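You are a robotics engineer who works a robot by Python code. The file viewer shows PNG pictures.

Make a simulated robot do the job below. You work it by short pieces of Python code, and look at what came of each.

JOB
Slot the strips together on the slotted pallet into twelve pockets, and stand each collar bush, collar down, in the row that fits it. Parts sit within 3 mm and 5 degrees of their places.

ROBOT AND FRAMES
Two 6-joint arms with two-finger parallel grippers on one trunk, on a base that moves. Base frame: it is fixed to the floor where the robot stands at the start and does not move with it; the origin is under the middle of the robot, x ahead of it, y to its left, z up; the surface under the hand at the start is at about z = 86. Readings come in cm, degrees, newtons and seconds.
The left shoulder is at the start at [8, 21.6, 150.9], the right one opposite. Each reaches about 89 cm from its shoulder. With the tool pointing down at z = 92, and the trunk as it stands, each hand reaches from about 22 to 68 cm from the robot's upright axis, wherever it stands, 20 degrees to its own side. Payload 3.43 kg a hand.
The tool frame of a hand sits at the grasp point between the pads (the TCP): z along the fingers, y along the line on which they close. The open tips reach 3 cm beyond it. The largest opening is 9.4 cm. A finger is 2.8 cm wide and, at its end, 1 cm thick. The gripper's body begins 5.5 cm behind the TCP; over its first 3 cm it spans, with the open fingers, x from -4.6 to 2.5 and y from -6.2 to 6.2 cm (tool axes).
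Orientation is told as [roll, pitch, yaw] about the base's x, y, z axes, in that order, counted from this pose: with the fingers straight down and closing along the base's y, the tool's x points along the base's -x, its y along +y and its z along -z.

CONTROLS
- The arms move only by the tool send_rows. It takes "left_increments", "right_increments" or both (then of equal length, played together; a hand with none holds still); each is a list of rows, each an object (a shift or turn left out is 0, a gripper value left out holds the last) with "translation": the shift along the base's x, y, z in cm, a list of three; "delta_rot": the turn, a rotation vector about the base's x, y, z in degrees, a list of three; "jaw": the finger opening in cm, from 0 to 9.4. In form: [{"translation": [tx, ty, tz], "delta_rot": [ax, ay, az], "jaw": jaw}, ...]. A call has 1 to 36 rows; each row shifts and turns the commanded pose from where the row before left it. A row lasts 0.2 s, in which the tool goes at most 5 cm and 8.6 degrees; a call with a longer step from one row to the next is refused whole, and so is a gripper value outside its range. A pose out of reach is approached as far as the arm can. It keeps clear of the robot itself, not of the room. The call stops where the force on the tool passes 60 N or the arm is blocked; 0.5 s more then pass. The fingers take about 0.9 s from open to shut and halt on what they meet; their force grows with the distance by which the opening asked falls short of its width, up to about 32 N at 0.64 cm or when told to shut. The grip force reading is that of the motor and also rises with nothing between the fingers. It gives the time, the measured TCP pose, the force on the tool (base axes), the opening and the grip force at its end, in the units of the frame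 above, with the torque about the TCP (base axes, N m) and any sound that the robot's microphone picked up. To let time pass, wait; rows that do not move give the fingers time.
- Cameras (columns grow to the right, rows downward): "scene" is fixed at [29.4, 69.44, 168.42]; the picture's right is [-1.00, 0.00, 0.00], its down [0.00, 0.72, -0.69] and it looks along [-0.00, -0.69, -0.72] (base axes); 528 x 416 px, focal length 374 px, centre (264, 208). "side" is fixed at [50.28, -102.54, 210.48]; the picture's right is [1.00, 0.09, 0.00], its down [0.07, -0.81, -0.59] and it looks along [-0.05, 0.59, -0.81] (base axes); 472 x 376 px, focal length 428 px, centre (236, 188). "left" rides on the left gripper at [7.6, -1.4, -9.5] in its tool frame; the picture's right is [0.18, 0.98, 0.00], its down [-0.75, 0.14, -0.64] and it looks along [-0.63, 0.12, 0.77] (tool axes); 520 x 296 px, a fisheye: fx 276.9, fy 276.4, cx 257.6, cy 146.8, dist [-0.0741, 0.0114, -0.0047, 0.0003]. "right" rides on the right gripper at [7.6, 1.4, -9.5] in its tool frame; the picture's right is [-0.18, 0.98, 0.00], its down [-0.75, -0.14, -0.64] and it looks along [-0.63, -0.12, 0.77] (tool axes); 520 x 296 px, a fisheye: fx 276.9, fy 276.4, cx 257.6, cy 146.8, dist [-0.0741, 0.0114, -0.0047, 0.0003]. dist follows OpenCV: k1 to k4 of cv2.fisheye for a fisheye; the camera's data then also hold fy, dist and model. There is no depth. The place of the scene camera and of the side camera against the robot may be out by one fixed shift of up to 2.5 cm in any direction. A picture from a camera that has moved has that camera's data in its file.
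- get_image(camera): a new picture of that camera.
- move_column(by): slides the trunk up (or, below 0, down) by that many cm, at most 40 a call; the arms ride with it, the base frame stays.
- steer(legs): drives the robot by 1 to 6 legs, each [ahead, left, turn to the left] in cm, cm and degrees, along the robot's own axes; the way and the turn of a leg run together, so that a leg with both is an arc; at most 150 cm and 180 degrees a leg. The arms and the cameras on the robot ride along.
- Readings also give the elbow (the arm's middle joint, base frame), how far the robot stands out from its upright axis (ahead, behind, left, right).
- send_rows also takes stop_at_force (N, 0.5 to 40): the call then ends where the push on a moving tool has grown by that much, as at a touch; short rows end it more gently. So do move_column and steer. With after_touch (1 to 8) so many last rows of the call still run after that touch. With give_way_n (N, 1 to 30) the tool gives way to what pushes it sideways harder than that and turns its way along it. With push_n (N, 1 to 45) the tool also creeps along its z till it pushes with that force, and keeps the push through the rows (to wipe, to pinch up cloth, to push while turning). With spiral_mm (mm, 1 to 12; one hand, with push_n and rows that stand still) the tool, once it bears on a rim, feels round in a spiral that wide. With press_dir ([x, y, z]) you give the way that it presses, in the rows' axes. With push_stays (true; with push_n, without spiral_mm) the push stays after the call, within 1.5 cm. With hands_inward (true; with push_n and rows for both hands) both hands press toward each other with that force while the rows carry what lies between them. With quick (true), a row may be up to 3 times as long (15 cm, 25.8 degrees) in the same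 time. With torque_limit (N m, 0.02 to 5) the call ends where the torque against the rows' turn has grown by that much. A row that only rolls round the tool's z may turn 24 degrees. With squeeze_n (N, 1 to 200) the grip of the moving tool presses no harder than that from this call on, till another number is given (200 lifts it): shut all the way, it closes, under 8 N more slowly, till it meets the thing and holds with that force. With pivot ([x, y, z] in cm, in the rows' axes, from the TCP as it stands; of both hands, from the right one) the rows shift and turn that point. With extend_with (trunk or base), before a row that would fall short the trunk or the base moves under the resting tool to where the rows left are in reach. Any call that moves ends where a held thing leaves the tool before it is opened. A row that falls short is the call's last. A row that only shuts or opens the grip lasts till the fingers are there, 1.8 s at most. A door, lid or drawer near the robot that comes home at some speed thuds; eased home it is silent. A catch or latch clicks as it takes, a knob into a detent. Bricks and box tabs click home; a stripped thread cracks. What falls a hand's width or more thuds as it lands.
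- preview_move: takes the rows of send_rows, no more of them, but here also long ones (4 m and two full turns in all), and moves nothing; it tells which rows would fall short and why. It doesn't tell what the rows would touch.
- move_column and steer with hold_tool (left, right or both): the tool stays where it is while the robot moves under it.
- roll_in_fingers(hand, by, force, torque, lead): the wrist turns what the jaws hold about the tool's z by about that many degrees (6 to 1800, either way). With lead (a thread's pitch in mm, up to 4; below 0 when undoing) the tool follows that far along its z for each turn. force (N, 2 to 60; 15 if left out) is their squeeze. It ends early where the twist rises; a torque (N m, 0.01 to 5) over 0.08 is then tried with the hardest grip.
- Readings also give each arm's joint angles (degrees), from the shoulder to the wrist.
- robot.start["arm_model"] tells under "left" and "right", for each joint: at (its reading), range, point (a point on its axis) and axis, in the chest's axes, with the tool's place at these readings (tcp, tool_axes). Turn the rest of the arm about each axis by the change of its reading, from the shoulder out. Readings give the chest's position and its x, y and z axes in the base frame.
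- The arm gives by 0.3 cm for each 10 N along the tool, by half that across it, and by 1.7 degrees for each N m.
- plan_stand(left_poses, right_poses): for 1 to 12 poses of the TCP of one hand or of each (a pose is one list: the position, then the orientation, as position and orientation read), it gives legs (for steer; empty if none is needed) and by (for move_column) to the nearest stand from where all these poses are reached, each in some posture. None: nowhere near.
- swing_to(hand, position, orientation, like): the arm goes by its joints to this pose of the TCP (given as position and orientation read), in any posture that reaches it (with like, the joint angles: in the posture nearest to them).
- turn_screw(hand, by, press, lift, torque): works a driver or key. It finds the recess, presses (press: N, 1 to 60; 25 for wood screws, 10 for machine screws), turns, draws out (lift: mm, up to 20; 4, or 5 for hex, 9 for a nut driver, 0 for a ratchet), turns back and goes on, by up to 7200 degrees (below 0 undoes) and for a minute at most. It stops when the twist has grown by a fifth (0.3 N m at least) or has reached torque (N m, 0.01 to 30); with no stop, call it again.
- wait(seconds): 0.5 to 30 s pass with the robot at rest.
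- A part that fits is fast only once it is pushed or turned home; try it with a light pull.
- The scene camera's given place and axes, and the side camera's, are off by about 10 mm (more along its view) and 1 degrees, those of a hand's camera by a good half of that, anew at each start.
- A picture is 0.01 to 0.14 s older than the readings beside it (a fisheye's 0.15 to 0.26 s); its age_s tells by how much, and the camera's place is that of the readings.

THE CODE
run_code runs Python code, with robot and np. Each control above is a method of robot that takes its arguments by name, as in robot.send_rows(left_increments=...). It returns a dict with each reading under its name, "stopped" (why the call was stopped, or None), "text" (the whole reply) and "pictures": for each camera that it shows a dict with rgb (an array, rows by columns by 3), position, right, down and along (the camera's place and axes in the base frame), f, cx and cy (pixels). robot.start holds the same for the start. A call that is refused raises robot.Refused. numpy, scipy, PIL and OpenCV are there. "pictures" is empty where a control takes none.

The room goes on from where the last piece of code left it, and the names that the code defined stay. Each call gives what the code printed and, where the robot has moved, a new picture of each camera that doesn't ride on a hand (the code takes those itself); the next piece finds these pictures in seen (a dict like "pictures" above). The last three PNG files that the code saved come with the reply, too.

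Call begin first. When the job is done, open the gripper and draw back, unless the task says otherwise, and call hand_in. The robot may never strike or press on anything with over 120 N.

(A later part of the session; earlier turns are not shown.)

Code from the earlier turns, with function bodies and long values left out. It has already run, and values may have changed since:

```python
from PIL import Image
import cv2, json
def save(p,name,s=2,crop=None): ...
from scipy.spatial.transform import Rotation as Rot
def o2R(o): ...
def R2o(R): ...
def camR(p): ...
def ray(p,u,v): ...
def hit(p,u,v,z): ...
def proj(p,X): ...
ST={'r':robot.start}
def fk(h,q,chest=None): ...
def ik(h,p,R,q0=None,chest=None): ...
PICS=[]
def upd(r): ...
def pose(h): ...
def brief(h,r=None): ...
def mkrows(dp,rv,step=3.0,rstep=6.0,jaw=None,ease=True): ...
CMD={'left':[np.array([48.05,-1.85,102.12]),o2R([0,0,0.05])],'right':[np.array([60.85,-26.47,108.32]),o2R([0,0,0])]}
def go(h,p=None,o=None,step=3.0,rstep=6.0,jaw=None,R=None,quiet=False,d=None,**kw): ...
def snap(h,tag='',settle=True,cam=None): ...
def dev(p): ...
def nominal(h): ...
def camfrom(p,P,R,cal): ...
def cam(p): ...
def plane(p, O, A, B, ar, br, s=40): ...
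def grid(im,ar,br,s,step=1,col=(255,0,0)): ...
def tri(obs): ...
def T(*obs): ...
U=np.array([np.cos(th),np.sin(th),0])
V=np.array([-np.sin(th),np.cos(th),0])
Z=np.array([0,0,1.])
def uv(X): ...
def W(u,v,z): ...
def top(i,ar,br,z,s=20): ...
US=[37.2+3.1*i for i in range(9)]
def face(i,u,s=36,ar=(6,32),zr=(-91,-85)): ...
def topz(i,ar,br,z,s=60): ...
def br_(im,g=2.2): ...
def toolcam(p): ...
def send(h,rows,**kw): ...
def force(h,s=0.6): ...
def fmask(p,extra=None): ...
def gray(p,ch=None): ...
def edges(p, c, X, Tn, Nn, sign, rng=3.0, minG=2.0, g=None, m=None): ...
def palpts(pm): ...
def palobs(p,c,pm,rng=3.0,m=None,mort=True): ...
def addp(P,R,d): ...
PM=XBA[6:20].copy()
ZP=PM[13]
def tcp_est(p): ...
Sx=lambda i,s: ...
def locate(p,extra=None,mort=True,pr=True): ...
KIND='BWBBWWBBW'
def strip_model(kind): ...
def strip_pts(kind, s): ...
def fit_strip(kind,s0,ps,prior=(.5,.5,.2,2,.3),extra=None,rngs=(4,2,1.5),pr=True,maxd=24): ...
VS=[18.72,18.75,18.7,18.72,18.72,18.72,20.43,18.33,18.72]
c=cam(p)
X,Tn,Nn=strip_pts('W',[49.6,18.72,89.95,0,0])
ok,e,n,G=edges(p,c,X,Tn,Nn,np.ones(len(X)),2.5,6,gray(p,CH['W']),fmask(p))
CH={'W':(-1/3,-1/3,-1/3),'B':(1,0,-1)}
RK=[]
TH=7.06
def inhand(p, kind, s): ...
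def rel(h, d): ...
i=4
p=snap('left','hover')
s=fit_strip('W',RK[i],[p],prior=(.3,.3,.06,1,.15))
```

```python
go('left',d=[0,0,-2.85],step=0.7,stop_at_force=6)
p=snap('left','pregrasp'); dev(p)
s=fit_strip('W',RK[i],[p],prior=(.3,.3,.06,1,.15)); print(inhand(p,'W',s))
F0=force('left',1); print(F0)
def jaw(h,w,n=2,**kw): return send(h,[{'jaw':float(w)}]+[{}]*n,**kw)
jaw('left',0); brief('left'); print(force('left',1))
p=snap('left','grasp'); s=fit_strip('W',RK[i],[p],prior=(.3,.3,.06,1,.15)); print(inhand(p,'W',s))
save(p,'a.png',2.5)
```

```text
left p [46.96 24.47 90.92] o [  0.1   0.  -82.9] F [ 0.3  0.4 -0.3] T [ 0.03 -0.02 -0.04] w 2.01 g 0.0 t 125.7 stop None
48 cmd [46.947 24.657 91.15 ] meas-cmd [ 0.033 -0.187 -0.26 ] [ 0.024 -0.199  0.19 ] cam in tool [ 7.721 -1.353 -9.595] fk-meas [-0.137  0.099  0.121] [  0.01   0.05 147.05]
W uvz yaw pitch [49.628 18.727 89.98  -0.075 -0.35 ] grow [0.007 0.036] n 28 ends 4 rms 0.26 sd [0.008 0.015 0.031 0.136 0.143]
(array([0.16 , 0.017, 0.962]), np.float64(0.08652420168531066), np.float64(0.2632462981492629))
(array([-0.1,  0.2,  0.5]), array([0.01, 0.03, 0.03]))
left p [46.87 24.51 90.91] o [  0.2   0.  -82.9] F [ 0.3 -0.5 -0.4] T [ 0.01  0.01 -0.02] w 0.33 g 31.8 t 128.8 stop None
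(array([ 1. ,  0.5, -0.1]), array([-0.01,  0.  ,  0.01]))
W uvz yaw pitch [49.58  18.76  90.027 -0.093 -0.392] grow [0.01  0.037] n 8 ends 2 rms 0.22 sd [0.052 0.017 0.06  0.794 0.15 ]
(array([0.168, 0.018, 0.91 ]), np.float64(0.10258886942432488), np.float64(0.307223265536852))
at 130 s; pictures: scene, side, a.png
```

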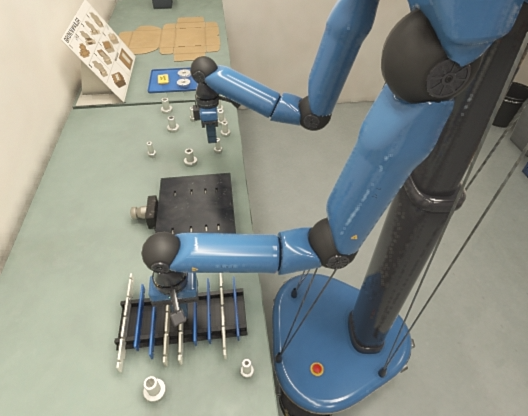

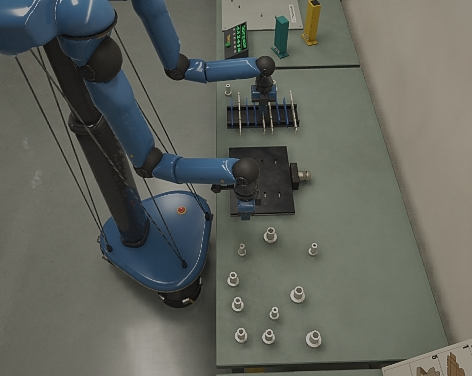

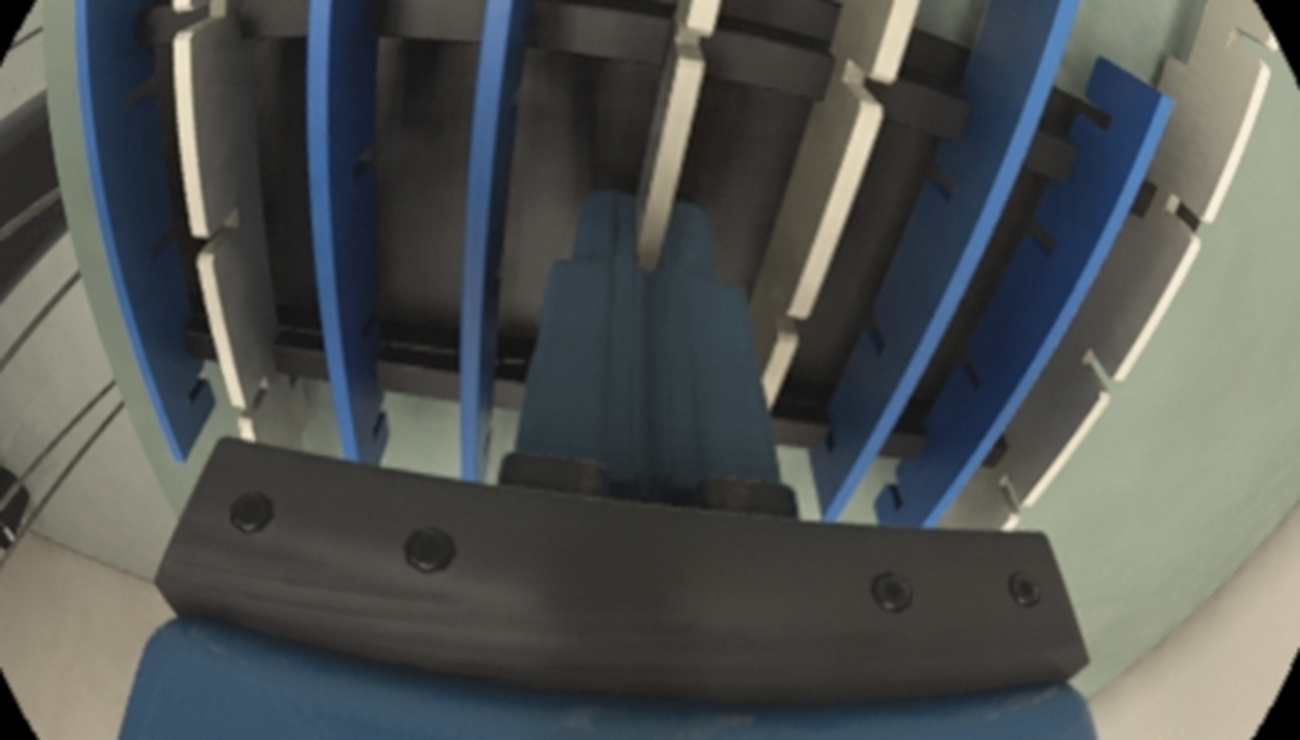

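```python
go('left',d=[0,0,1.5],step=0.5,stop_at_force=8); print(force('left'))
go('left',d=[0,0,3.8],step=1.5)
p=snap('left','held'); P,R=tcp_est(p)
def held_guess(p,c,kind=None):
    P,R=tcp_est(p) if 'fix' not in p else p['fix']; X=P+R@np.array(c); a=R[:,0]
    yaw=np.degrees(np.arctan2(-a@U,a@V)); pit=np.degrees(np.arcsin(a[2]))
    return np.r_[uv(X),X[2],yaw,pit]
s=fit_strip('W',held_guess(p,[.165,.02,.95]),[p],prior=(.1,.3,.02,.3,.15)); print(inhand(p,'W',s))
HC=np.array([.165,.02,.95])
UL=PM[4:8]; VC=(PM[8]+PM[9])/2
go('left',W(UL[3],VC-0.165,96.4),[0,0,TH-90-0.1])
go('left',W(UL[3],VC-0.165,93.3))
p=snap('left','over'); held=[[[x,y,z] for x in(-12,12) for y in(-.3,.3) for z in(0.8,4.4)]]
def heldmask(L=12): return [[[x,y,z] for x in(a,a+2) for y in(-.3,.3) for z in(0.8,4.4)] for a in np.arange(-L,7,2)]
locate(p,heldmask()); s=fit_strip('W',held_guess(p,HC),[p],prior=(.1,.3,.02,.3,.15)); print(inhand(p,'W',s)); print('target',UL[3],VC)
save(p,'a.png',2.5)
go('right',W(44,-31,97),[0,0,20]); q=snap('right','watch'); locate(q); save(q,'b.png',2.5)
```

```text
left p [46.98 24.59 92.53] o [  0.2   0.  -82.9] F [-1.  -0.9 -1.1] T [-0.02  0.    0.02] w 0.33 g 32.3 t 131.4 stop None
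(array([-0.7, -0.1,  0. ]), array([0.  , 0.02, 0.  ]))
left p [46.77 24.5  96.51] o [  0.2   0.  -82.9] F [ 0. -1. -1.] T [0.   0.02 0.  ] w 0.33 g 31.9 t 133.1 stop None
W uvz yaw pitch [49.513 18.71  95.479  0.048 -0.051] grow [0.005 0.033] n 8 ends 2 rms 0.18 sd [0.021 0.012 0.02  0.288 0.15 ]
(array([0.166, 0.023, 0.95 ]), np.float64(-0.007364157147013166), np.float64(0.0005410754527004272))
left p [54.4  -7.84 96.31] o [  0.2   0.  -82.9] F [ 0.3  0.2 -0.2] T [ 0.01  0.   -0.03] w 0.33 g 31.5 t 136.7 stop None
left p [54.02 -8.06 93.32] o [  0.2   0.  -82.9] F [ 0.1 -0.7 -0.1] T [ 0.   -0.01  0.  ] w 0.33 g 31.9 t 137.8 stop None
fix 51 n 30 rms 0.74 d [ 0.004  0.073 -0.043  0.075 -0.001  0.005] uvz [ 52.678 -14.59   93.271] o [  0.126  -0.038 -82.92 ] sd [0.029 0.051 0.042]
W uvz yaw pitch [ 52.707 -14.421  92.321   0.022  -0.038] grow [0.006 0.029] n 8 ends 2 rms 0.16 sd [0.021 0.012 0.02  0.288 0.15 ]
(array([0.17 , 0.027, 0.95 ]), np.float64(-0.0012854644519106888), np.float64(0.00032221294832334167))
target 52.80292320823534 -14.281644173474612
right p [ 47.75 -25.36  96.91] o [-0.3 -0.1 20.2] F [-0.2  0.3 -0.8] T [-0.03 -0.02  0.02] w 0.0 g 24.2 t 139.5 stop None
fix 52 n 59 rms 0.69 d [-0.03   0.028 -0.047 -0.025  0.079  0.025] uvz [ 44.296 -30.994  96.806] o [-0.295 -0.001 20.145] sd [0.03  0.038 0.046]
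at 140 s; pictures: scene, side, a.png, b.png
```

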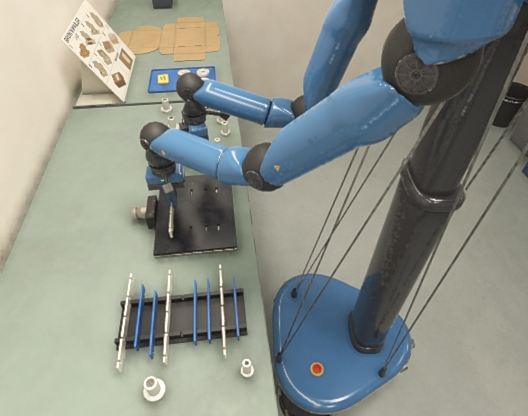

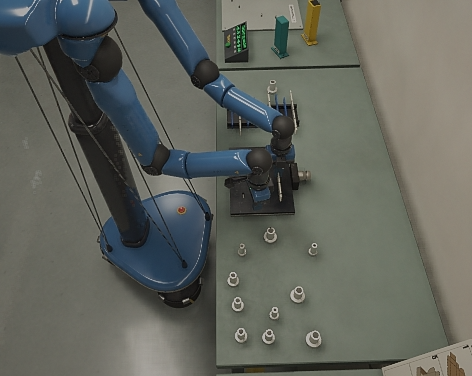

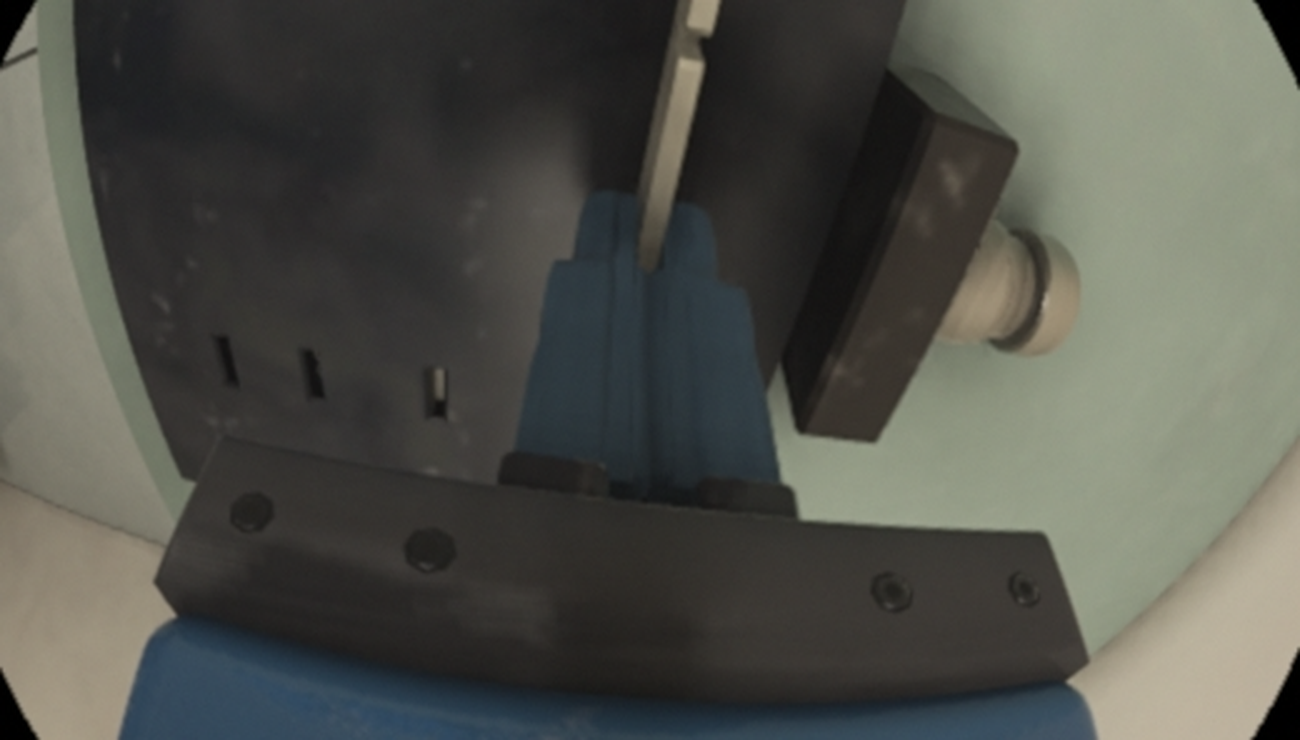

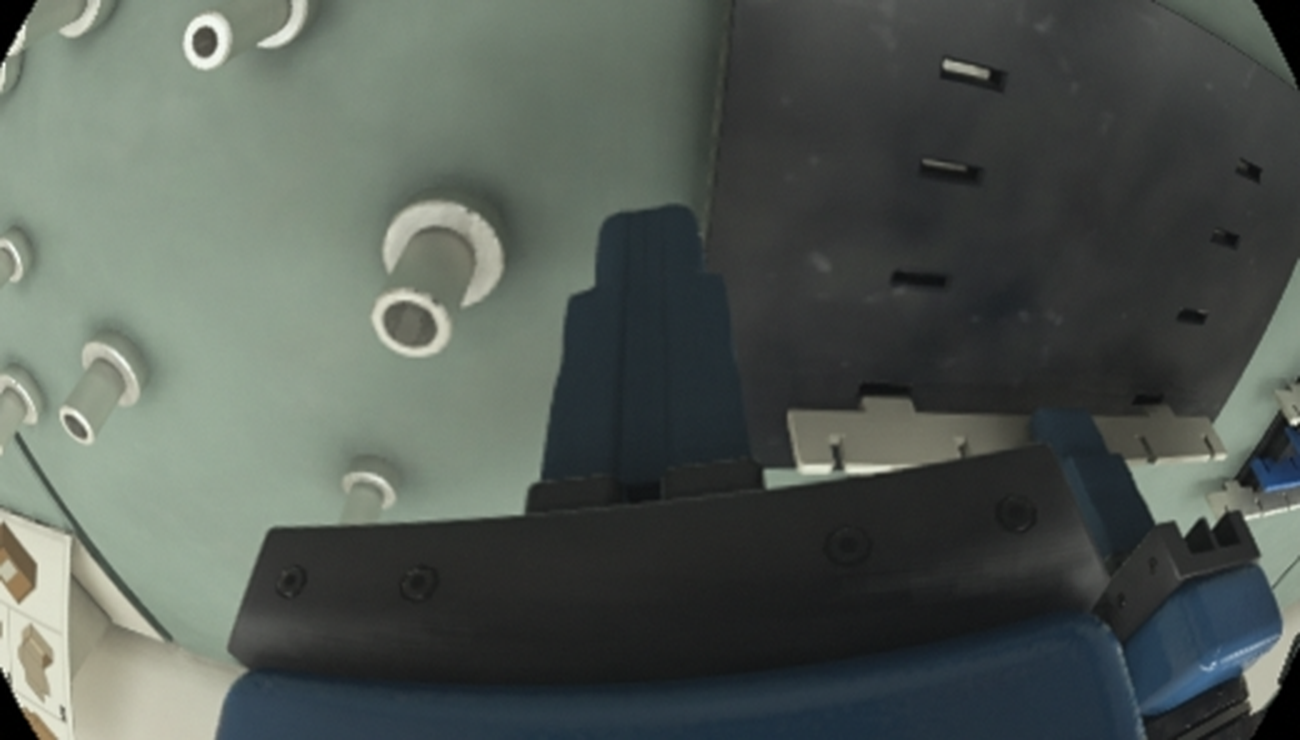

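```python
def held_now(kind,HC,L=12,mort=True):
    p=snap('left','over'); locate(p,heldmask(L),mort); s=held_guess(p,HC); return p,s
go('left',d=rel('left',[52.80-52.707,-14.28+14.42,-0.65]))
p,s=held_now('W',HC); print('strip',s,'target',UL[3],VC)
q=snap('right','watch'); locate(q)
ar=(-27,-2); zr=(-93,-87)
im=grid(plane(q,W(s[0]-.2,0,0),V,-Z,ar,zr,50),ar,zr,50,1)
for v in (PM[8]-1.15,PM[8]+1.15,PM[9]-1.15,PM[9]+1.15):
    x=int((v-ar[0])*50); cv2.line(im,(x,int((93-ZP)*50)),(x,300),(0,255,0),1)
Image.fromarray(br_(im,1.4)).save('a.png')
```

```text
left p [54.25 -7.7  92.53] o [  0.1   0.  -82.9] F [ 1.  -0.6 -1. ] T [ 0.01  0.   -0.01] w 0.33 g 32.1 t 140.6 stop None
fix 53 n 30 rms 0.61 d [-0.028  0.046  0.005  0.034  0.052 -0.004] uvz [ 52.781 -14.373  92.6  ] o [  0.092  -0.015 -82.911] sd [0.028 0.049 0.041]
strip [ 52.803 -14.208  91.65    0.029  -0.015] target 52.80292320823534 -14.281644173474612
fix 54 n 51 rms 0.71 d [-0.016  0.048 -0.023 -0.039  0.061  0.043] uvz [ 44.292 -30.978  96.829] o [-0.311 -0.012 20.159] sd [0.03  0.04  0.048]
at 142 s; pictures: scene, side, a.png
```

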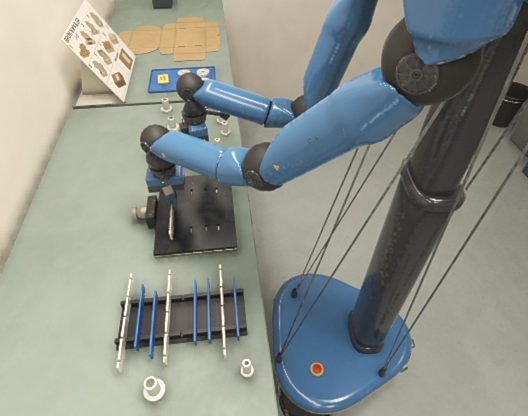

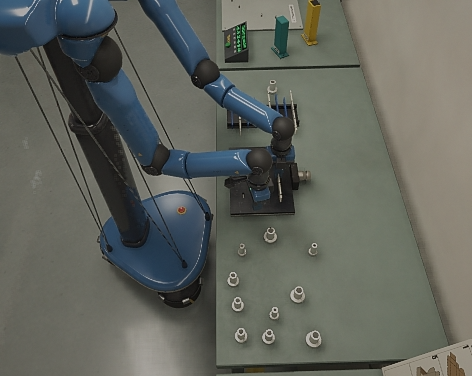

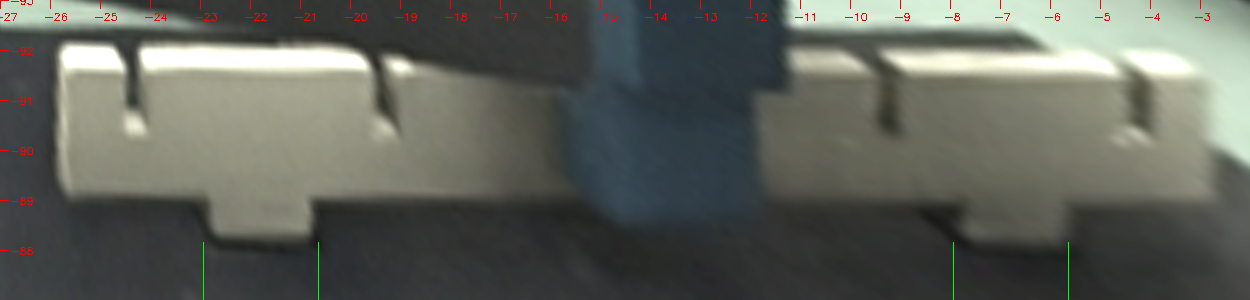

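```python
go('left',d=rel('left',[0,-0.04,0]),quiet=True)
for k in range(7):
    go('left',d=[0,0,-0.17],quiet=True); F,Tq=force('left'); print(CMD['left'][0][2].round(2),pose('left')[0],F,Tq)
    if F[2]>8: break
q=snap('right','watch'); locate(q)
def faceview(q,u,name,g=1.4,ar=(-27,-2),zr=(-93,-87)):
    im=grid(plane(q,W(u-.2,0,0),V,-Z,ar,zr,50),ar,zr,50,1); Image.fromarray(br_(im,g)).save(name)
faceview(q,UL[3],'a.png')
```

```text
92.48 [54.19 -7.8  92.38] [ 0.1  0.  -1.6] [ 0.04  0.   -0.03]
92.31 [54.03 -7.95 92.2 ] [ 0.6 -0.4  0. ] [ 0.02 -0.07 -0.05]
92.14 [54.15 -7.79 92.18] [ 1.7 -1.1  0.6] [-0.03 -0.08 -0.07]
91.97 [54.16 -7.83 91.98] [-0.9 -0.4 -0.8] [ 0.02  0.   -0.02]
91.8 [54.18 -7.96 91.71] [1.1 0.2 0.4] [ 0.03 -0.03 -0.06]
91.63 [54.19 -7.97 91.7 ] [-1.   1.6  5.3] [ 0.09  0.07 -0.04]
91.46 [54.18 -7.98 91.7 ] [0.5 1.  6.5] [ 0.12 -0.01 -0.06]
fix 55 n 50 rms 0.76 d [ 0.028  0.036 -0.035 -0.049  0.038  0.051] uvz [ 44.241 -30.953  96.854] o [-0.341 -0.056 20.182] sd [0.03 0.04 0.05]
at 150 s; pictures: scene, side, a.png
```

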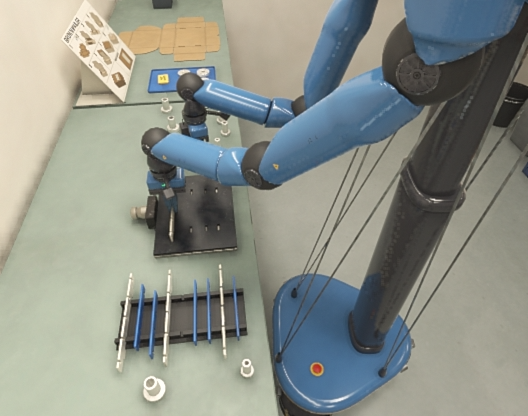

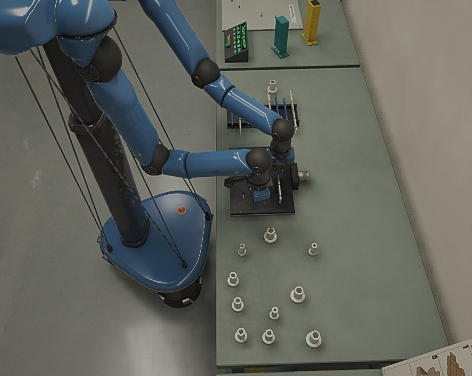

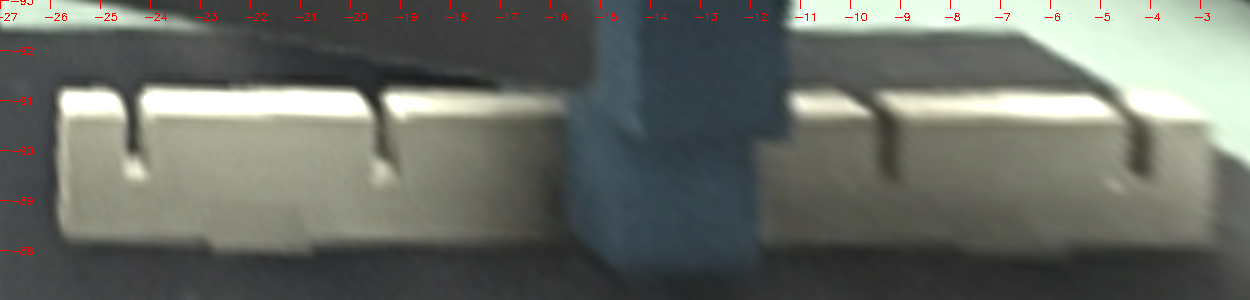

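```python
for k in range(3):
    go('left',d=[0,0,-0.12],quiet=True); F,Tq=force('left'); print(CMD['left'][0][2].round(2),pose('left')[0],F,Tq)
    if F[2]>12: break
go('left',d=[0,0,0.3],quiet=True); print(force('left'))
jaw('left',1.6); brief('left')
p=snap('left','released'); locate(p,heldmask()); s=fit_strip('W',[UL[3],VC,90.65,0,0],[p],prior=(.3,.3,.03,1,.15)); print(inhand(p,'W',s))
go('left',d=[0,0,5],step=1.5)
p=snap('left','after'); q=snap('right','watch'); locate(q); locate(p)
s=fit_strip('W',[UL[3],VC,90.65,0,0],[p,q],prior=(.3,.3,.3,1,1))
faceview(q,UL[3],'a.png'); save(p,'b.png',2.5)
```

```text
91.34 [54.18 -7.98 91.7 ] [-0.5  4.7  9.7] [ 0.02 -0.04 -0.07]
!! off target by 0.5438806883089549
91.22 [54.18 -7.98 91.7 ] [ 0.1  4.6 14.4] [ 0.09  0.01 -0.05]
(array([-0.3,  0.7,  4.8]), array([-0.06,  0.02, -0.09]))
left p [54.21 -7.9  91.76] o [  0.   -0.1 -82.8] F [ 0.4  0.  -0.2] T [ 0.01 -0.01 -0.03] w 1.62 g 0.1 t 154.8 stop None
fix 56 n 22 rms 0.52 d [-0.013  0.076 -0.059  0.041 -0.007 -0.038] uvz [ 52.825 -14.433  91.698] o [  0.025  -0.067 -82.859] sd [0.022 0.052 0.026]
W uvz yaw pitch [ 52.819 -14.283  90.687   0.097  -0.085] grow [0.006 0.042] n 21 ends 5 rms 0.62 sd [0.009 0.015 0.024 0.18  0.145]
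(array([ 0.152, -0.007,  1.011]), np.float64(-0.016859010601079527), np.float64(0.018090875737159194))
left p [54.23 -7.93 96.49] o [  0.   -0.1 -82.8] F [0.3 0.5 0.5] T [ 0.02 -0.01  0.01] w 1.62 g 0.1 t 156.6 stop None
fix 58 n 51 rms 0.80 d [ 0.042  0.042 -0.018 -0.065  0.043  0.042] uvz [ 44.264 -30.986  96.9  ] o [-0.337 -0.035 20.152] sd [0.03  0.041 0.052]
fix 57 n 29 rms 0.71 d [-0.031  0.021 -0.016  0.017 -0.007 -0.021] uvz [ 52.907 -14.506  96.501] o [ -0.044  -0.102 -82.933] sd [0.035 0.054 0.048]
W uvz yaw pitch [ 52.796 -14.298  90.817   0.048  -0.319] grow [0.015 0.058] n 20 ends 2 rms 0.31 sd [0.019 0.081 0.167 0.265 0.844]
at 158 s; pictures: scene, side, a.png, b.png
```

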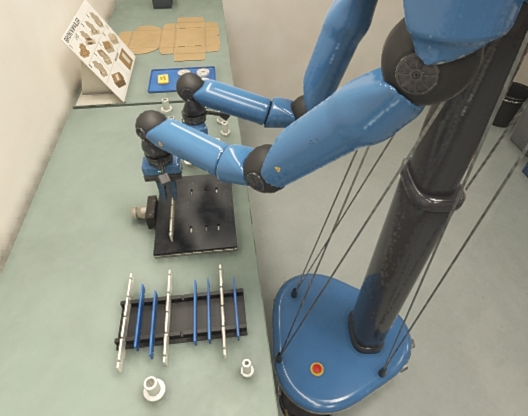

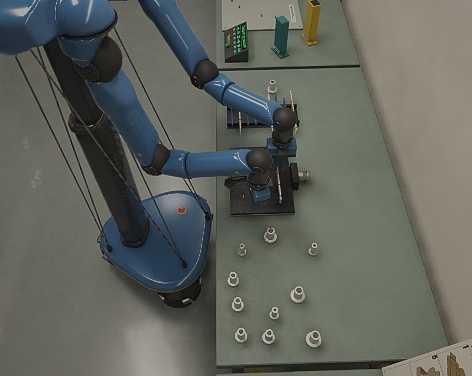

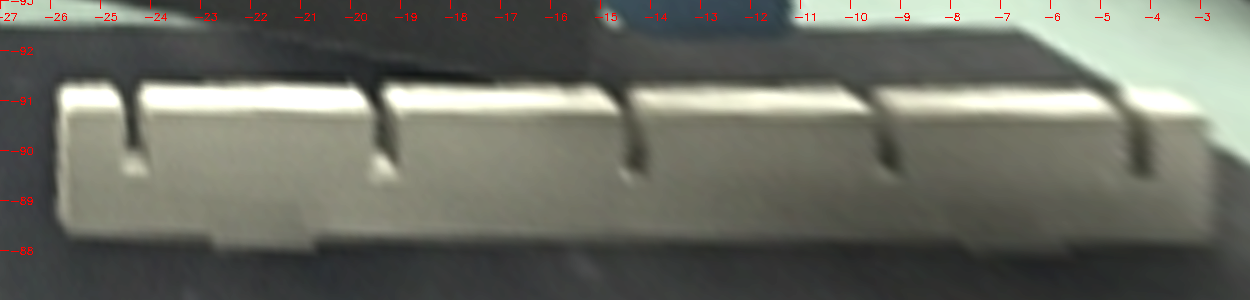

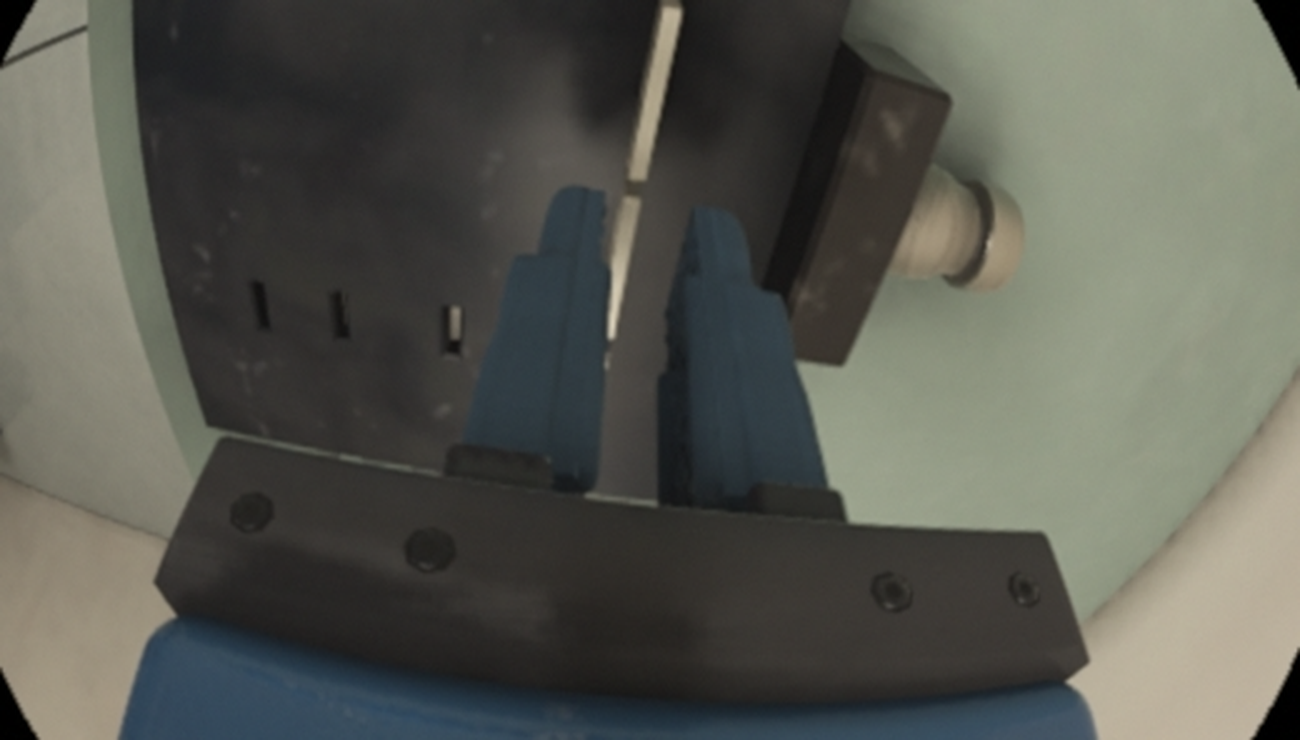

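```python
def pick_strip(i,yaw,da=0.0,depth=1.85,lift=96.4):
    kind=KIND[i]; s0=RK[i]
    go('left',W(s0[0],s0[1]+da,max(CMD['left'][0][2],96)),[0,0,yaw],jaw=2.0,quiet=True)
    go('left',W(s0[0],s0[1]+da,93.6),quiet=True)
    p=snap('left','hover'); s=fit_strip(kind,s0,[p],prior=(.3,.3,.06,1,.15)); c,ya,pi=inhand(p,kind,s); print('hover',c,ya,pi)
    assert abs(c[1])<0.45 and abs(ya)<2
    go('left',d=[0,0,-(c[2]-3+depth)],step=0.7,stop_at_force=6,quiet=True); assert not ST['r']['stopped']
    for k in range(2):
        p=snap('left','pregrasp'); s=fit_strip(kind,s0,[p],prior=(.3,.3,.06,1,.15)); c,ya,pi=inhand(p,kind,s); print('pre',c,ya,pi)
        if abs(c[1]-0.03)<0.07: break
        go('left',d=pose('left')[1]@np.array([0,c[1]-0.03,0]),quiet=True)
    jaw('left',0); print('closed',ST['r']['left_width'],force('left'))
    assert 0.2<ST['r']['left_width']<0.6
    go('left',d=[0,0,1.5],step=0.5,stop_at_force=8,quiet=True); assert not ST['r']['stopped']
    go('left',np.r_[CMD['left'][0][:2],lift],step=1.5,quiet=True)
    p=snap('left','held'); c=np.array([c[0],0.025,c[2]])
    if kind=='W':
        s=fit_strip(kind,held_guess(p,c),[p],prior=(.1,.3,.02,.3,.15)); c2=inhand(p,kind,s)[0]; print('held',c2); c[0]=c2[0]
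    return c,p
def align(kind,HC,tgt,ztop,yaw0=0.0,L=12,tol=0.06,mort=True,n=4):
    for k in range(n):
        p,s=held_now(kind,HC,L,mort); e=np.array([tgt[0]-s[0],tgt[1]-s[1],ztop-s[2]]); ey=(yaw0-s[3]+90)%180-90; print('  strip',s,'err',e,round(ey,2))
        if max(abs(e[:2]))<tol and abs(e[2])<0.15 and abs(ey)<0.25: break
        if k==n-1: break
        R=Rot.from_euler('z',ey if abs(ey)>0.15 else 0,degrees=True).as_matrix()@CMD['left'][1]
        go('left',d=rel('left',e),R=R,quiet=True)
    return p,s
HC,p=pick_strip(5,TH-90-0.2)
go('left',W(UL[2],VC-HC[0],96.4),[0,0,TH-90-0.1],quiet=True)
go('left',W(UL[2],VC-HC[0],91.9+HC[2]),quiet=True)
go('right',W(42,-31,97),[0,0,20],quiet=True)
p,s=align('W',HC,(UL[2],VC),91.7)
q=snap('right','watch'); locate(q); faceview(q,s[0],'a.png'); save(p,'b.png',2.5)
```

```text
W uvz yaw pitch [52.752 18.757 90.05  -0.032 -0.339] grow [0.008 0.002] n 37 ends 5 rms 0.46 sd [0.008 0.023 0.038 0.11  0.143]
hover [0.104 0.217 3.464] 0.10827767938254423 0.2072240887461074
W uvz yaw pitch [52.669 18.667 89.995  0.012 -0.321] grow [ 0.006 -0.032] n 26 ends 4 rms 0.27 sd [0.008 0.022 0.032 0.14  0.144]
pre [0.146 0.167 1.258] 0.05321185754118538 0.19783565225048852
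W uvz yaw pitch [52.681 18.744 89.977  0.067 -0.3  ] grow [0.004 0.036] n 28 ends 4 rms 0.38 sd [0.008 0.015 0.034 0.139 0.145]
pre [0.216 0.038 1.228] 0.018914515624969923 0.21553928673805933
closed 0.32 (array([0., 0., 0.]), array([0.02, 0.  , 0.04]))
W uvz yaw pitch [52.818 18.812 95.088  0.112 -0.114] grow [0.005 0.033] n 10 ends 2 rms 0.18 sd [0.019 0.012 0.02  0.28  0.15 ]
held [0.225 0.025 1.228]
fix 63 n 23 rms 0.42 d [ 0.056 -0.031  0.056  0.003  0.011 -0.029] uvz [ 47.555 -14.702  93.125] o [ -0.015  -0.141 -82.855] sd [0.024 0.062 0.013]
  strip [ 47.579 -14.48   91.896   0.085  -0.141] err [ 0.22   0.198 -0.196] -0.08
fix 64 n 23 rms 0.52 d [-0.012 -0.076 -0.033 -0.001  0.004 -0.019] uvz [ 47.81  -14.451  92.96 ] o [ -0.029  -0.134 -82.89 ] sd [0.024 0.055 0.013]
  strip [ 47.834 -14.229  91.731   0.05   -0.134] err [-0.034 -0.053 -0.031] -0.05
fix 65 n 42 rms 0.76 d [-0.036  0.014 -0.021 -0.006  0.043  0.054] uvz [ 42.231 -31.274  96.697] o [-0.292 -0.049 20.138] sd [0.033 0.042 0.051]
at 177 s; pictures: scene, side, a.png, b.png
```

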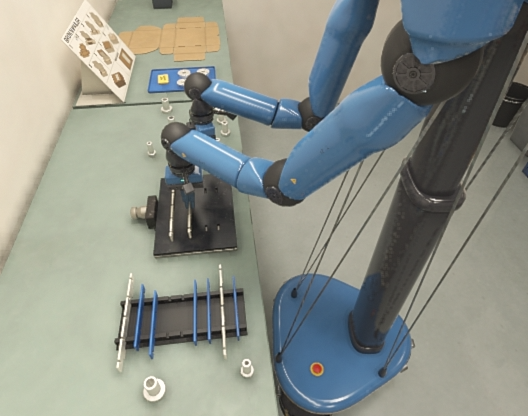

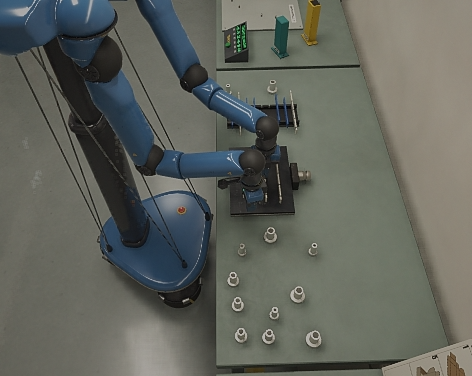

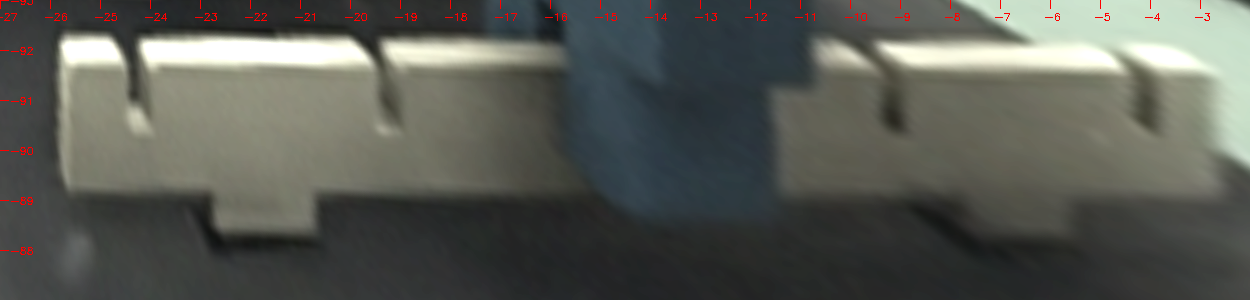

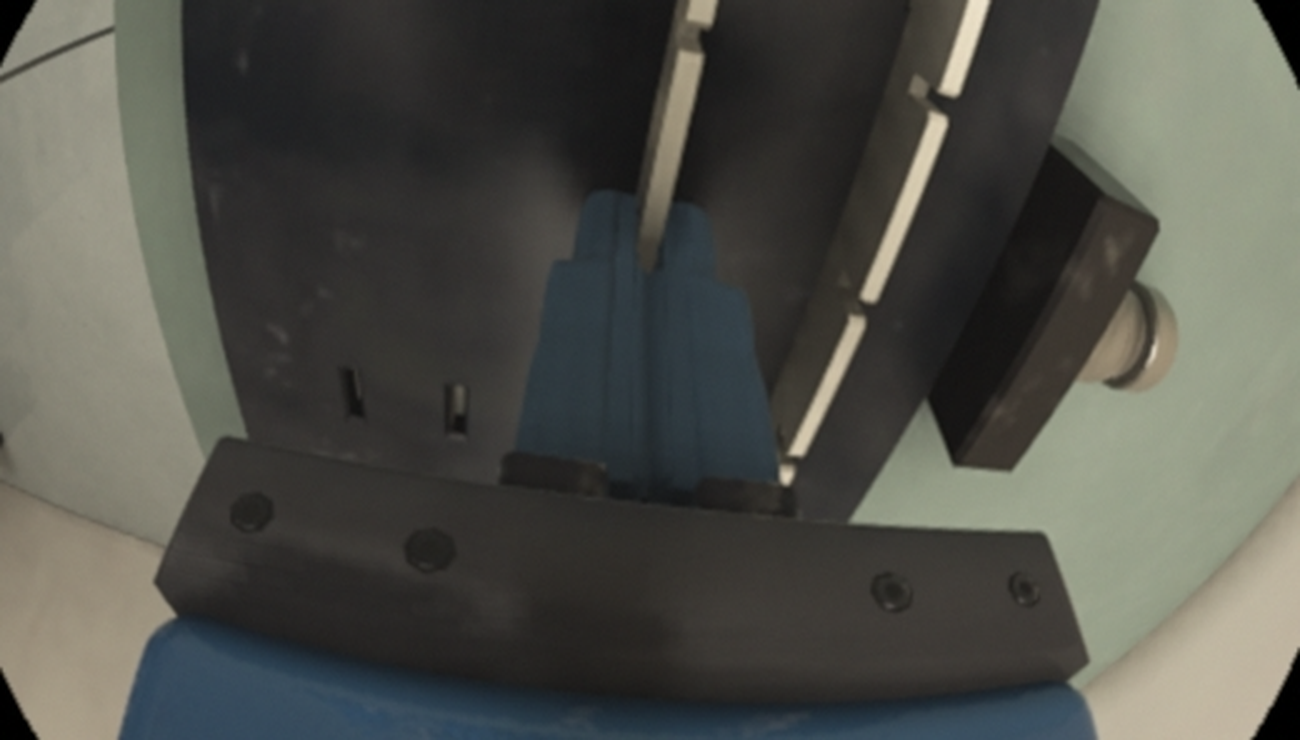

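```python
def lower(h,dist,fmax=8,st=0.17):
    z0=CMD[h][0][2]; n=int(np.ceil(dist/st))
    for k in range(n):
        send(h,[{'translation':[0,0,-st]}]); F,Tq=force(h,0.5); print('  dz %.2f'%(z0-CMD[h][0][2]),pose(h)[0],F,Tq)
        if F[2]>fmax or np.hypot(*F[:2])>10: break
    return z0-CMD[h][0][2],F
go('left',d=rel('left',[0,-0.04,0]),quiet=True)
lower('left',1.8,9)
p,s=held_now('W',HC); print(s)
q=snap('right','watch'); locate(q); faceview(q,UL[2],'a.png')
if s[2]<90.82:
    go('left',d=[0,0,0.2],quiet=True); jaw('left',1.6); go('left',d=[0,0,5],step=1.5)
    q=snap('right','watch'); locate(q); faceview(q,UL[2],'b.png')
```

```text
dz 0.17 [49.18 -8.45 92.64] [-0.5 -0.6  0.6] [-0.02  0.03 -0.05]
  dz 0.34 [49.2  -8.51 92.53] [-0.3 -0.4  0. ] [ 0.01  0.06 -0.01]
  dz 0.51 [49.21 -8.52 92.55] [-1.4  1.2 -1. ] [-0.01 -0.02 -0.02]
  dz 0.68 [49.22 -8.5  92.07] [ 0.3 -0.1 -0.3] [-0.02  0.01 -0.03]
  dz 0.85 [49.2  -8.5  92.02] [-1.5 -0.1  0.5] [ 0.    0.04 -0.06]
  dz 1.02 [49.2  -8.51 92.02] [-1.2  0.7  2.8] [ 0.01  0.05 -0.04]
  dz 1.19 [49.18 -8.51 92.02] [-0.4  1.   6.2] [ 0.04 -0.01 -0.05]
  dz 1.36 [49.18 -8.51 92.02] [ 0.2  2.9 11.4] [ 0.08  0.01 -0.05]
fix 66 n 18 rms 0.45 d [-0.031  0.038 -0.025  0.036  0.062  0.082] uvz [ 47.795 -14.483  92.004] o [  0.224  -0.041 -82.954] sd [0.023 0.057 0.014]
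[ 47.825 -14.259  90.776  -0.014  -0.041]
fix 67 n 36 rms 0.71 d [ 0.041  0.033 -0.005 -0.003  0.024  0.007] uvz [ 42.133 -31.192  96.717] o [-0.342 -0.116 20.115] sd [0.035 0.043 0.051]
left p [49.28 -8.66 96.59] o [ -0.3  -0.1 -83.1] F [0.3 0.6 0.1] T [ 0.   -0.01 -0.02] w 1.65 g 0.1 t 189.4 stop None
fix 68 n 37 rms 0.65 d [0.051 0.039 0.003 0.008 0.018 0.011] uvz [ 42.25  -31.212  96.621] o [-0.263 -0.021 20.137] sd [0.033 0.042 0.051]
at 190 s; pictures: scene, side, a.png, b.png
```

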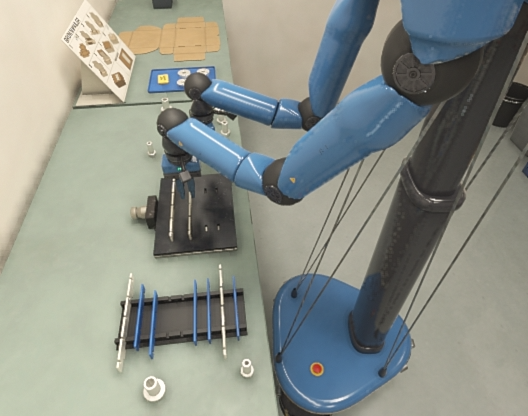

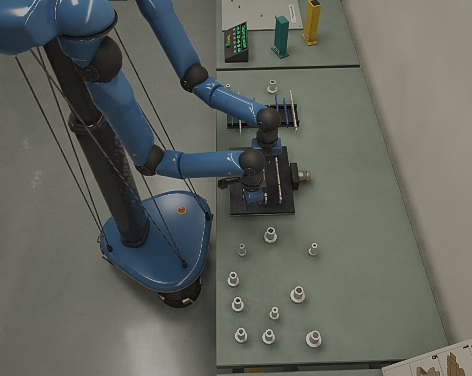

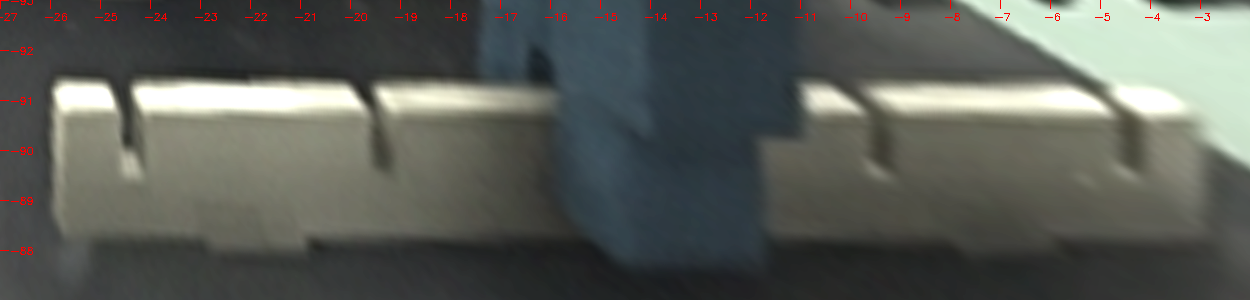

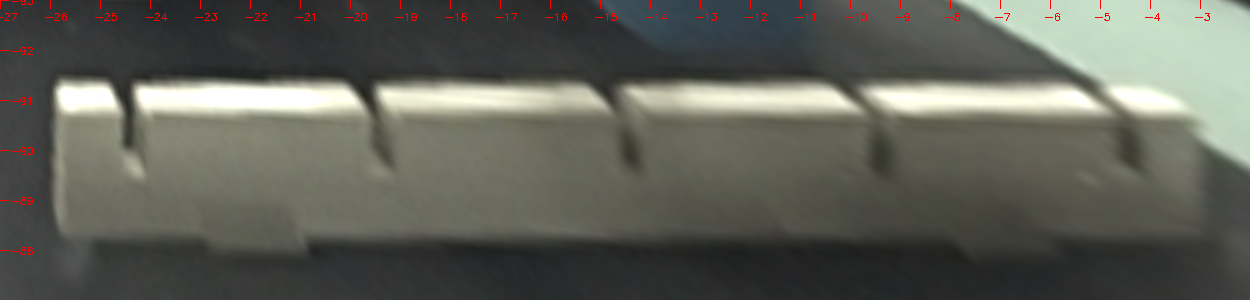

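```python
go('right',W(38,-31,97),[0,0,20],quiet=True)
HC,p=pick_strip(8,TH-90-0.1)
go('left',W(UL[1],VC-HC[0],96.4),[0,0,TH-90-0.1],quiet=True)
go('left',W(UL[1],VC-HC[0],91.9+HC[2]),quiet=True)
p,s=align('W',HC,(UL[1],VC),91.7)
q=snap('right','watch'); locate(q); faceview(q,s[0],'a.png'); save(p,'b.png',2.5)
```

```text
W uvz yaw pitch [62.026 18.588 89.918 -0.052 -0.205] grow [0.012 0.048] n 36 ends 5 rms 0.34 sd [0.008 0.024 0.039 0.114 0.143]
hover [0.076 0.212 3.667] -0.10312706422019242 0.07718999103353925
W uvz yaw pitch [61.938 18.7   89.951 -0.022 -0.214] grow [0.008 0.038] n 25 ends 4 rms 0.23 sd [0.008 0.015 0.031 0.141 0.143]
pre [-0.004  0.124  1.049] -0.1286008259909588 0.08164833176932312
W uvz yaw pitch [61.989 18.672 89.977  0.012 -0.221] grow [ 0.007 -0.03 ] n 27 ends 3 rms 0.26 sd [0.008 0.025 0.039 0.139 0.15 ]
pre [-0.048 -0.01   0.995] -0.13818288942063287 0.07206470510987739
closed 0.34 (array([ 1. , -0.5,  0.3]), array([ 0.03, -0.01,  0.05]))
W uvz yaw pitch [61.955 18.718 95.393 -0.153 -0.089] grow [ 0.005 -0.   ] n 7 ends 1 rms 0.07 sd [0.022 0.052 0.02  0.288 0.15 ]
held [-0.031  0.018  0.995]
fix 73 n 18 rms 0.33 d [-0.034 -0.004  0.032  0.025  0.018 -0.004] uvz [ 43.262 -14.419  92.948] o [  0.095  -0.122 -83.054] sd [0.024 0.07  0.019]
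  strip [ 43.289 -14.452  91.954  -0.114  -0.122] err [ 0.336  0.171 -0.254] 0.11
fix 74 n 14 rms 0.20 d [ 0.     0.     0.01  -0.004 -0.004  0.017] uvz [ 43.613 -14.221  92.634] o [  0.087  -0.135 -83.077] sd [0.026 0.07  0.02 ]
  strip [ 43.639 -14.255  91.64   -0.137  -0.135] err [-0.014 -0.027  0.06 ] 0.14
fix 75 n 26 rms 0.64 d [-0.05  -0.011  0.008  0.02   0.024  0.054] uvz [ 38.065 -31.009  96.793] o [-0.295 -0.092 20.162] sd [0.04  0.045 0.053]
at 210 s; pictures: scene, side, a.png, b.png
```

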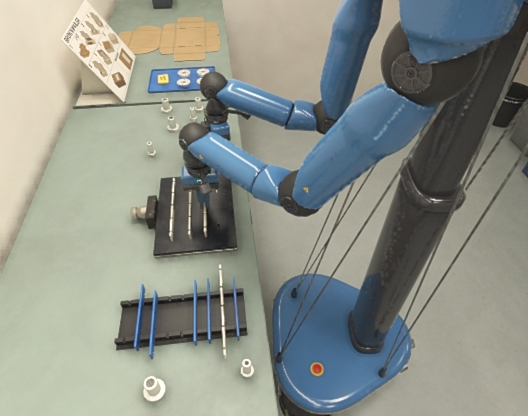

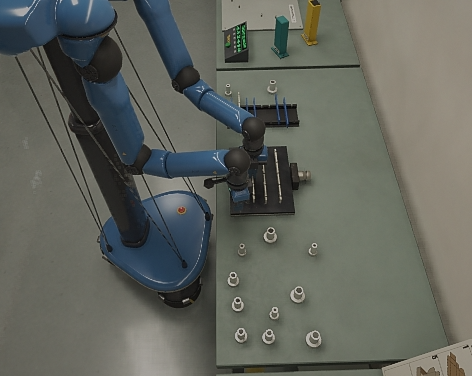

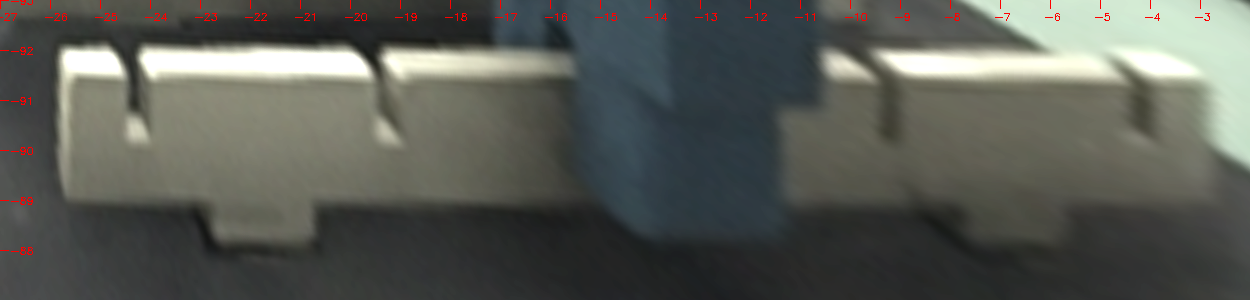

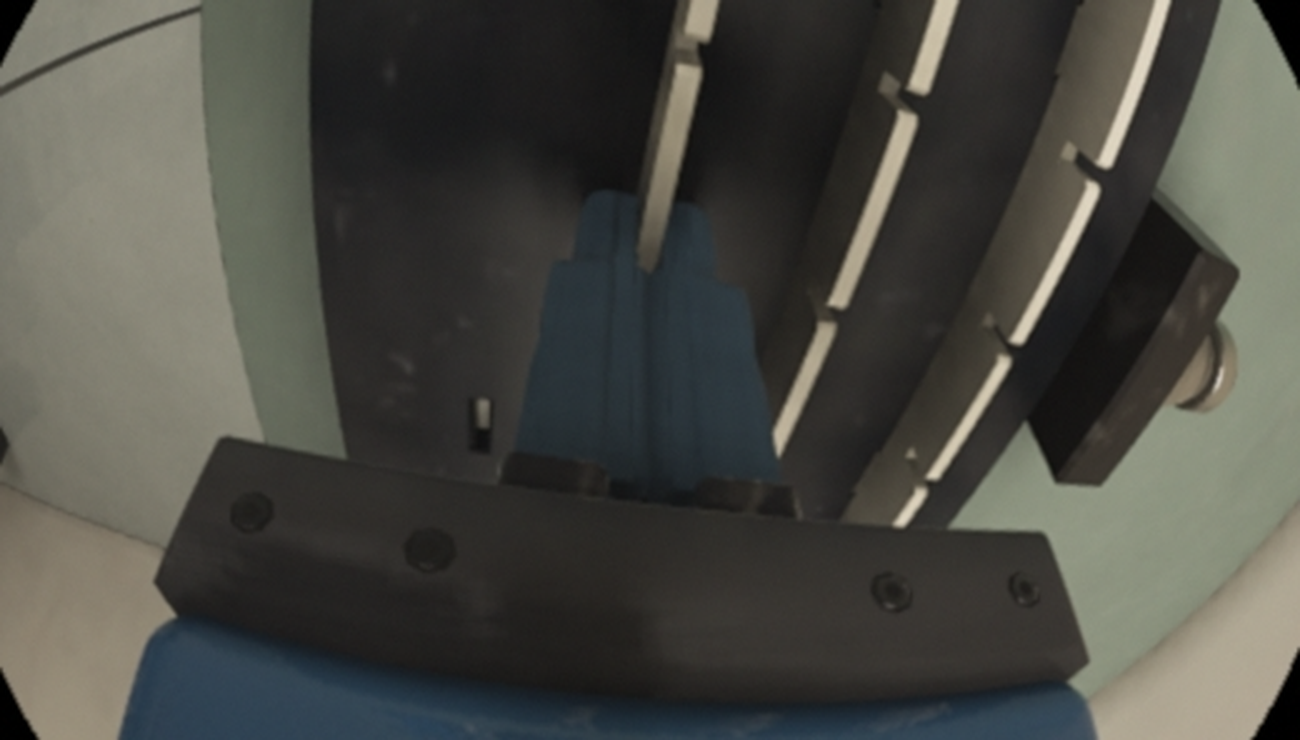

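```python
def finish_white(k):
    lower('left',1.8,9)
    p,s=held_now('W',HC); print(s)
    q=snap('right','watch'); locate(q); faceview(q,UL[k],'a.png')
    if s[2]<90.85:
        go('left',d=[0,0,0.2],quiet=True); jaw('left',1.5); go('left',d=[0,0,5],step=1.5)
        q=snap('right','watch'); locate(q); faceview(q,UL[k],'b.png')
finish_white(1)
```

```text
dz 0.17 [45.02 -8.8  92.45] [-0.8  0.3  0. ] [ 0.    0.05 -0.03]
  dz 0.34 [45.02 -8.8  92.44] [-1.1 -1.6  2.7] [0.01 0.05 0.03]
  dz 0.51 [45.09 -8.85 92.02] [-0.6 -2.1 -0.2] [-0.07  0.02 -0.01]
  dz 0.68 [44.96 -8.83 91.85] [-0.6 -2.8  0.7] [-0.12  0.02  0.  ]
  dz 0.85 [44.96 -8.84 91.81] [-1.  -2.3  1.8] [ 0.02  0.05 -0.03]
  dz 1.02 [44.97 -8.84 91.81] [-2.9 -1.6  5.4] [0.03 0.12 0.03]
  dz 1.19 [44.97 -8.84 91.81] [-3.5 -4.   9.2] [0.08 0.15 0.  ]
fix 76 n 14 rms 0.18 d [ 0.035  0.004  0.005  0.005 -0.022  0.   ] uvz [ 43.626 -14.29   91.828] o [  0.007  -0.124 -83.099] sd [0.025 0.07  0.019]
[ 43.651 -14.323  90.834  -0.159  -0.124]
fix 77 n 26 rms 0.65 d [ 0.009  0.024  0.004  0.035  0.021 -0.028] uvz [ 37.913 -31.035  96.81 ] o [-0.268 -0.211 20.092] sd [0.04  0.047 0.053]
left p [45.26 -8.63 96.66] o [  0.1  -0.2 -83.1] F [ 0.6 -0.6  0.5] T [ 0.    0.03 -0.03] w 1.55 g 0.1 t 220.5 stop None
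fix 78 n 23 rms 0.72 d [-0.059 -0.009 -0.045 -0.04   0.035  0.056] uvz [ 38.048 -30.955  96.79 ] o [-0.304 -0.08  20.167] sd [0.041 0.049 0.054]
at 221 s; pictures: scene, side, a.png, b.png
```

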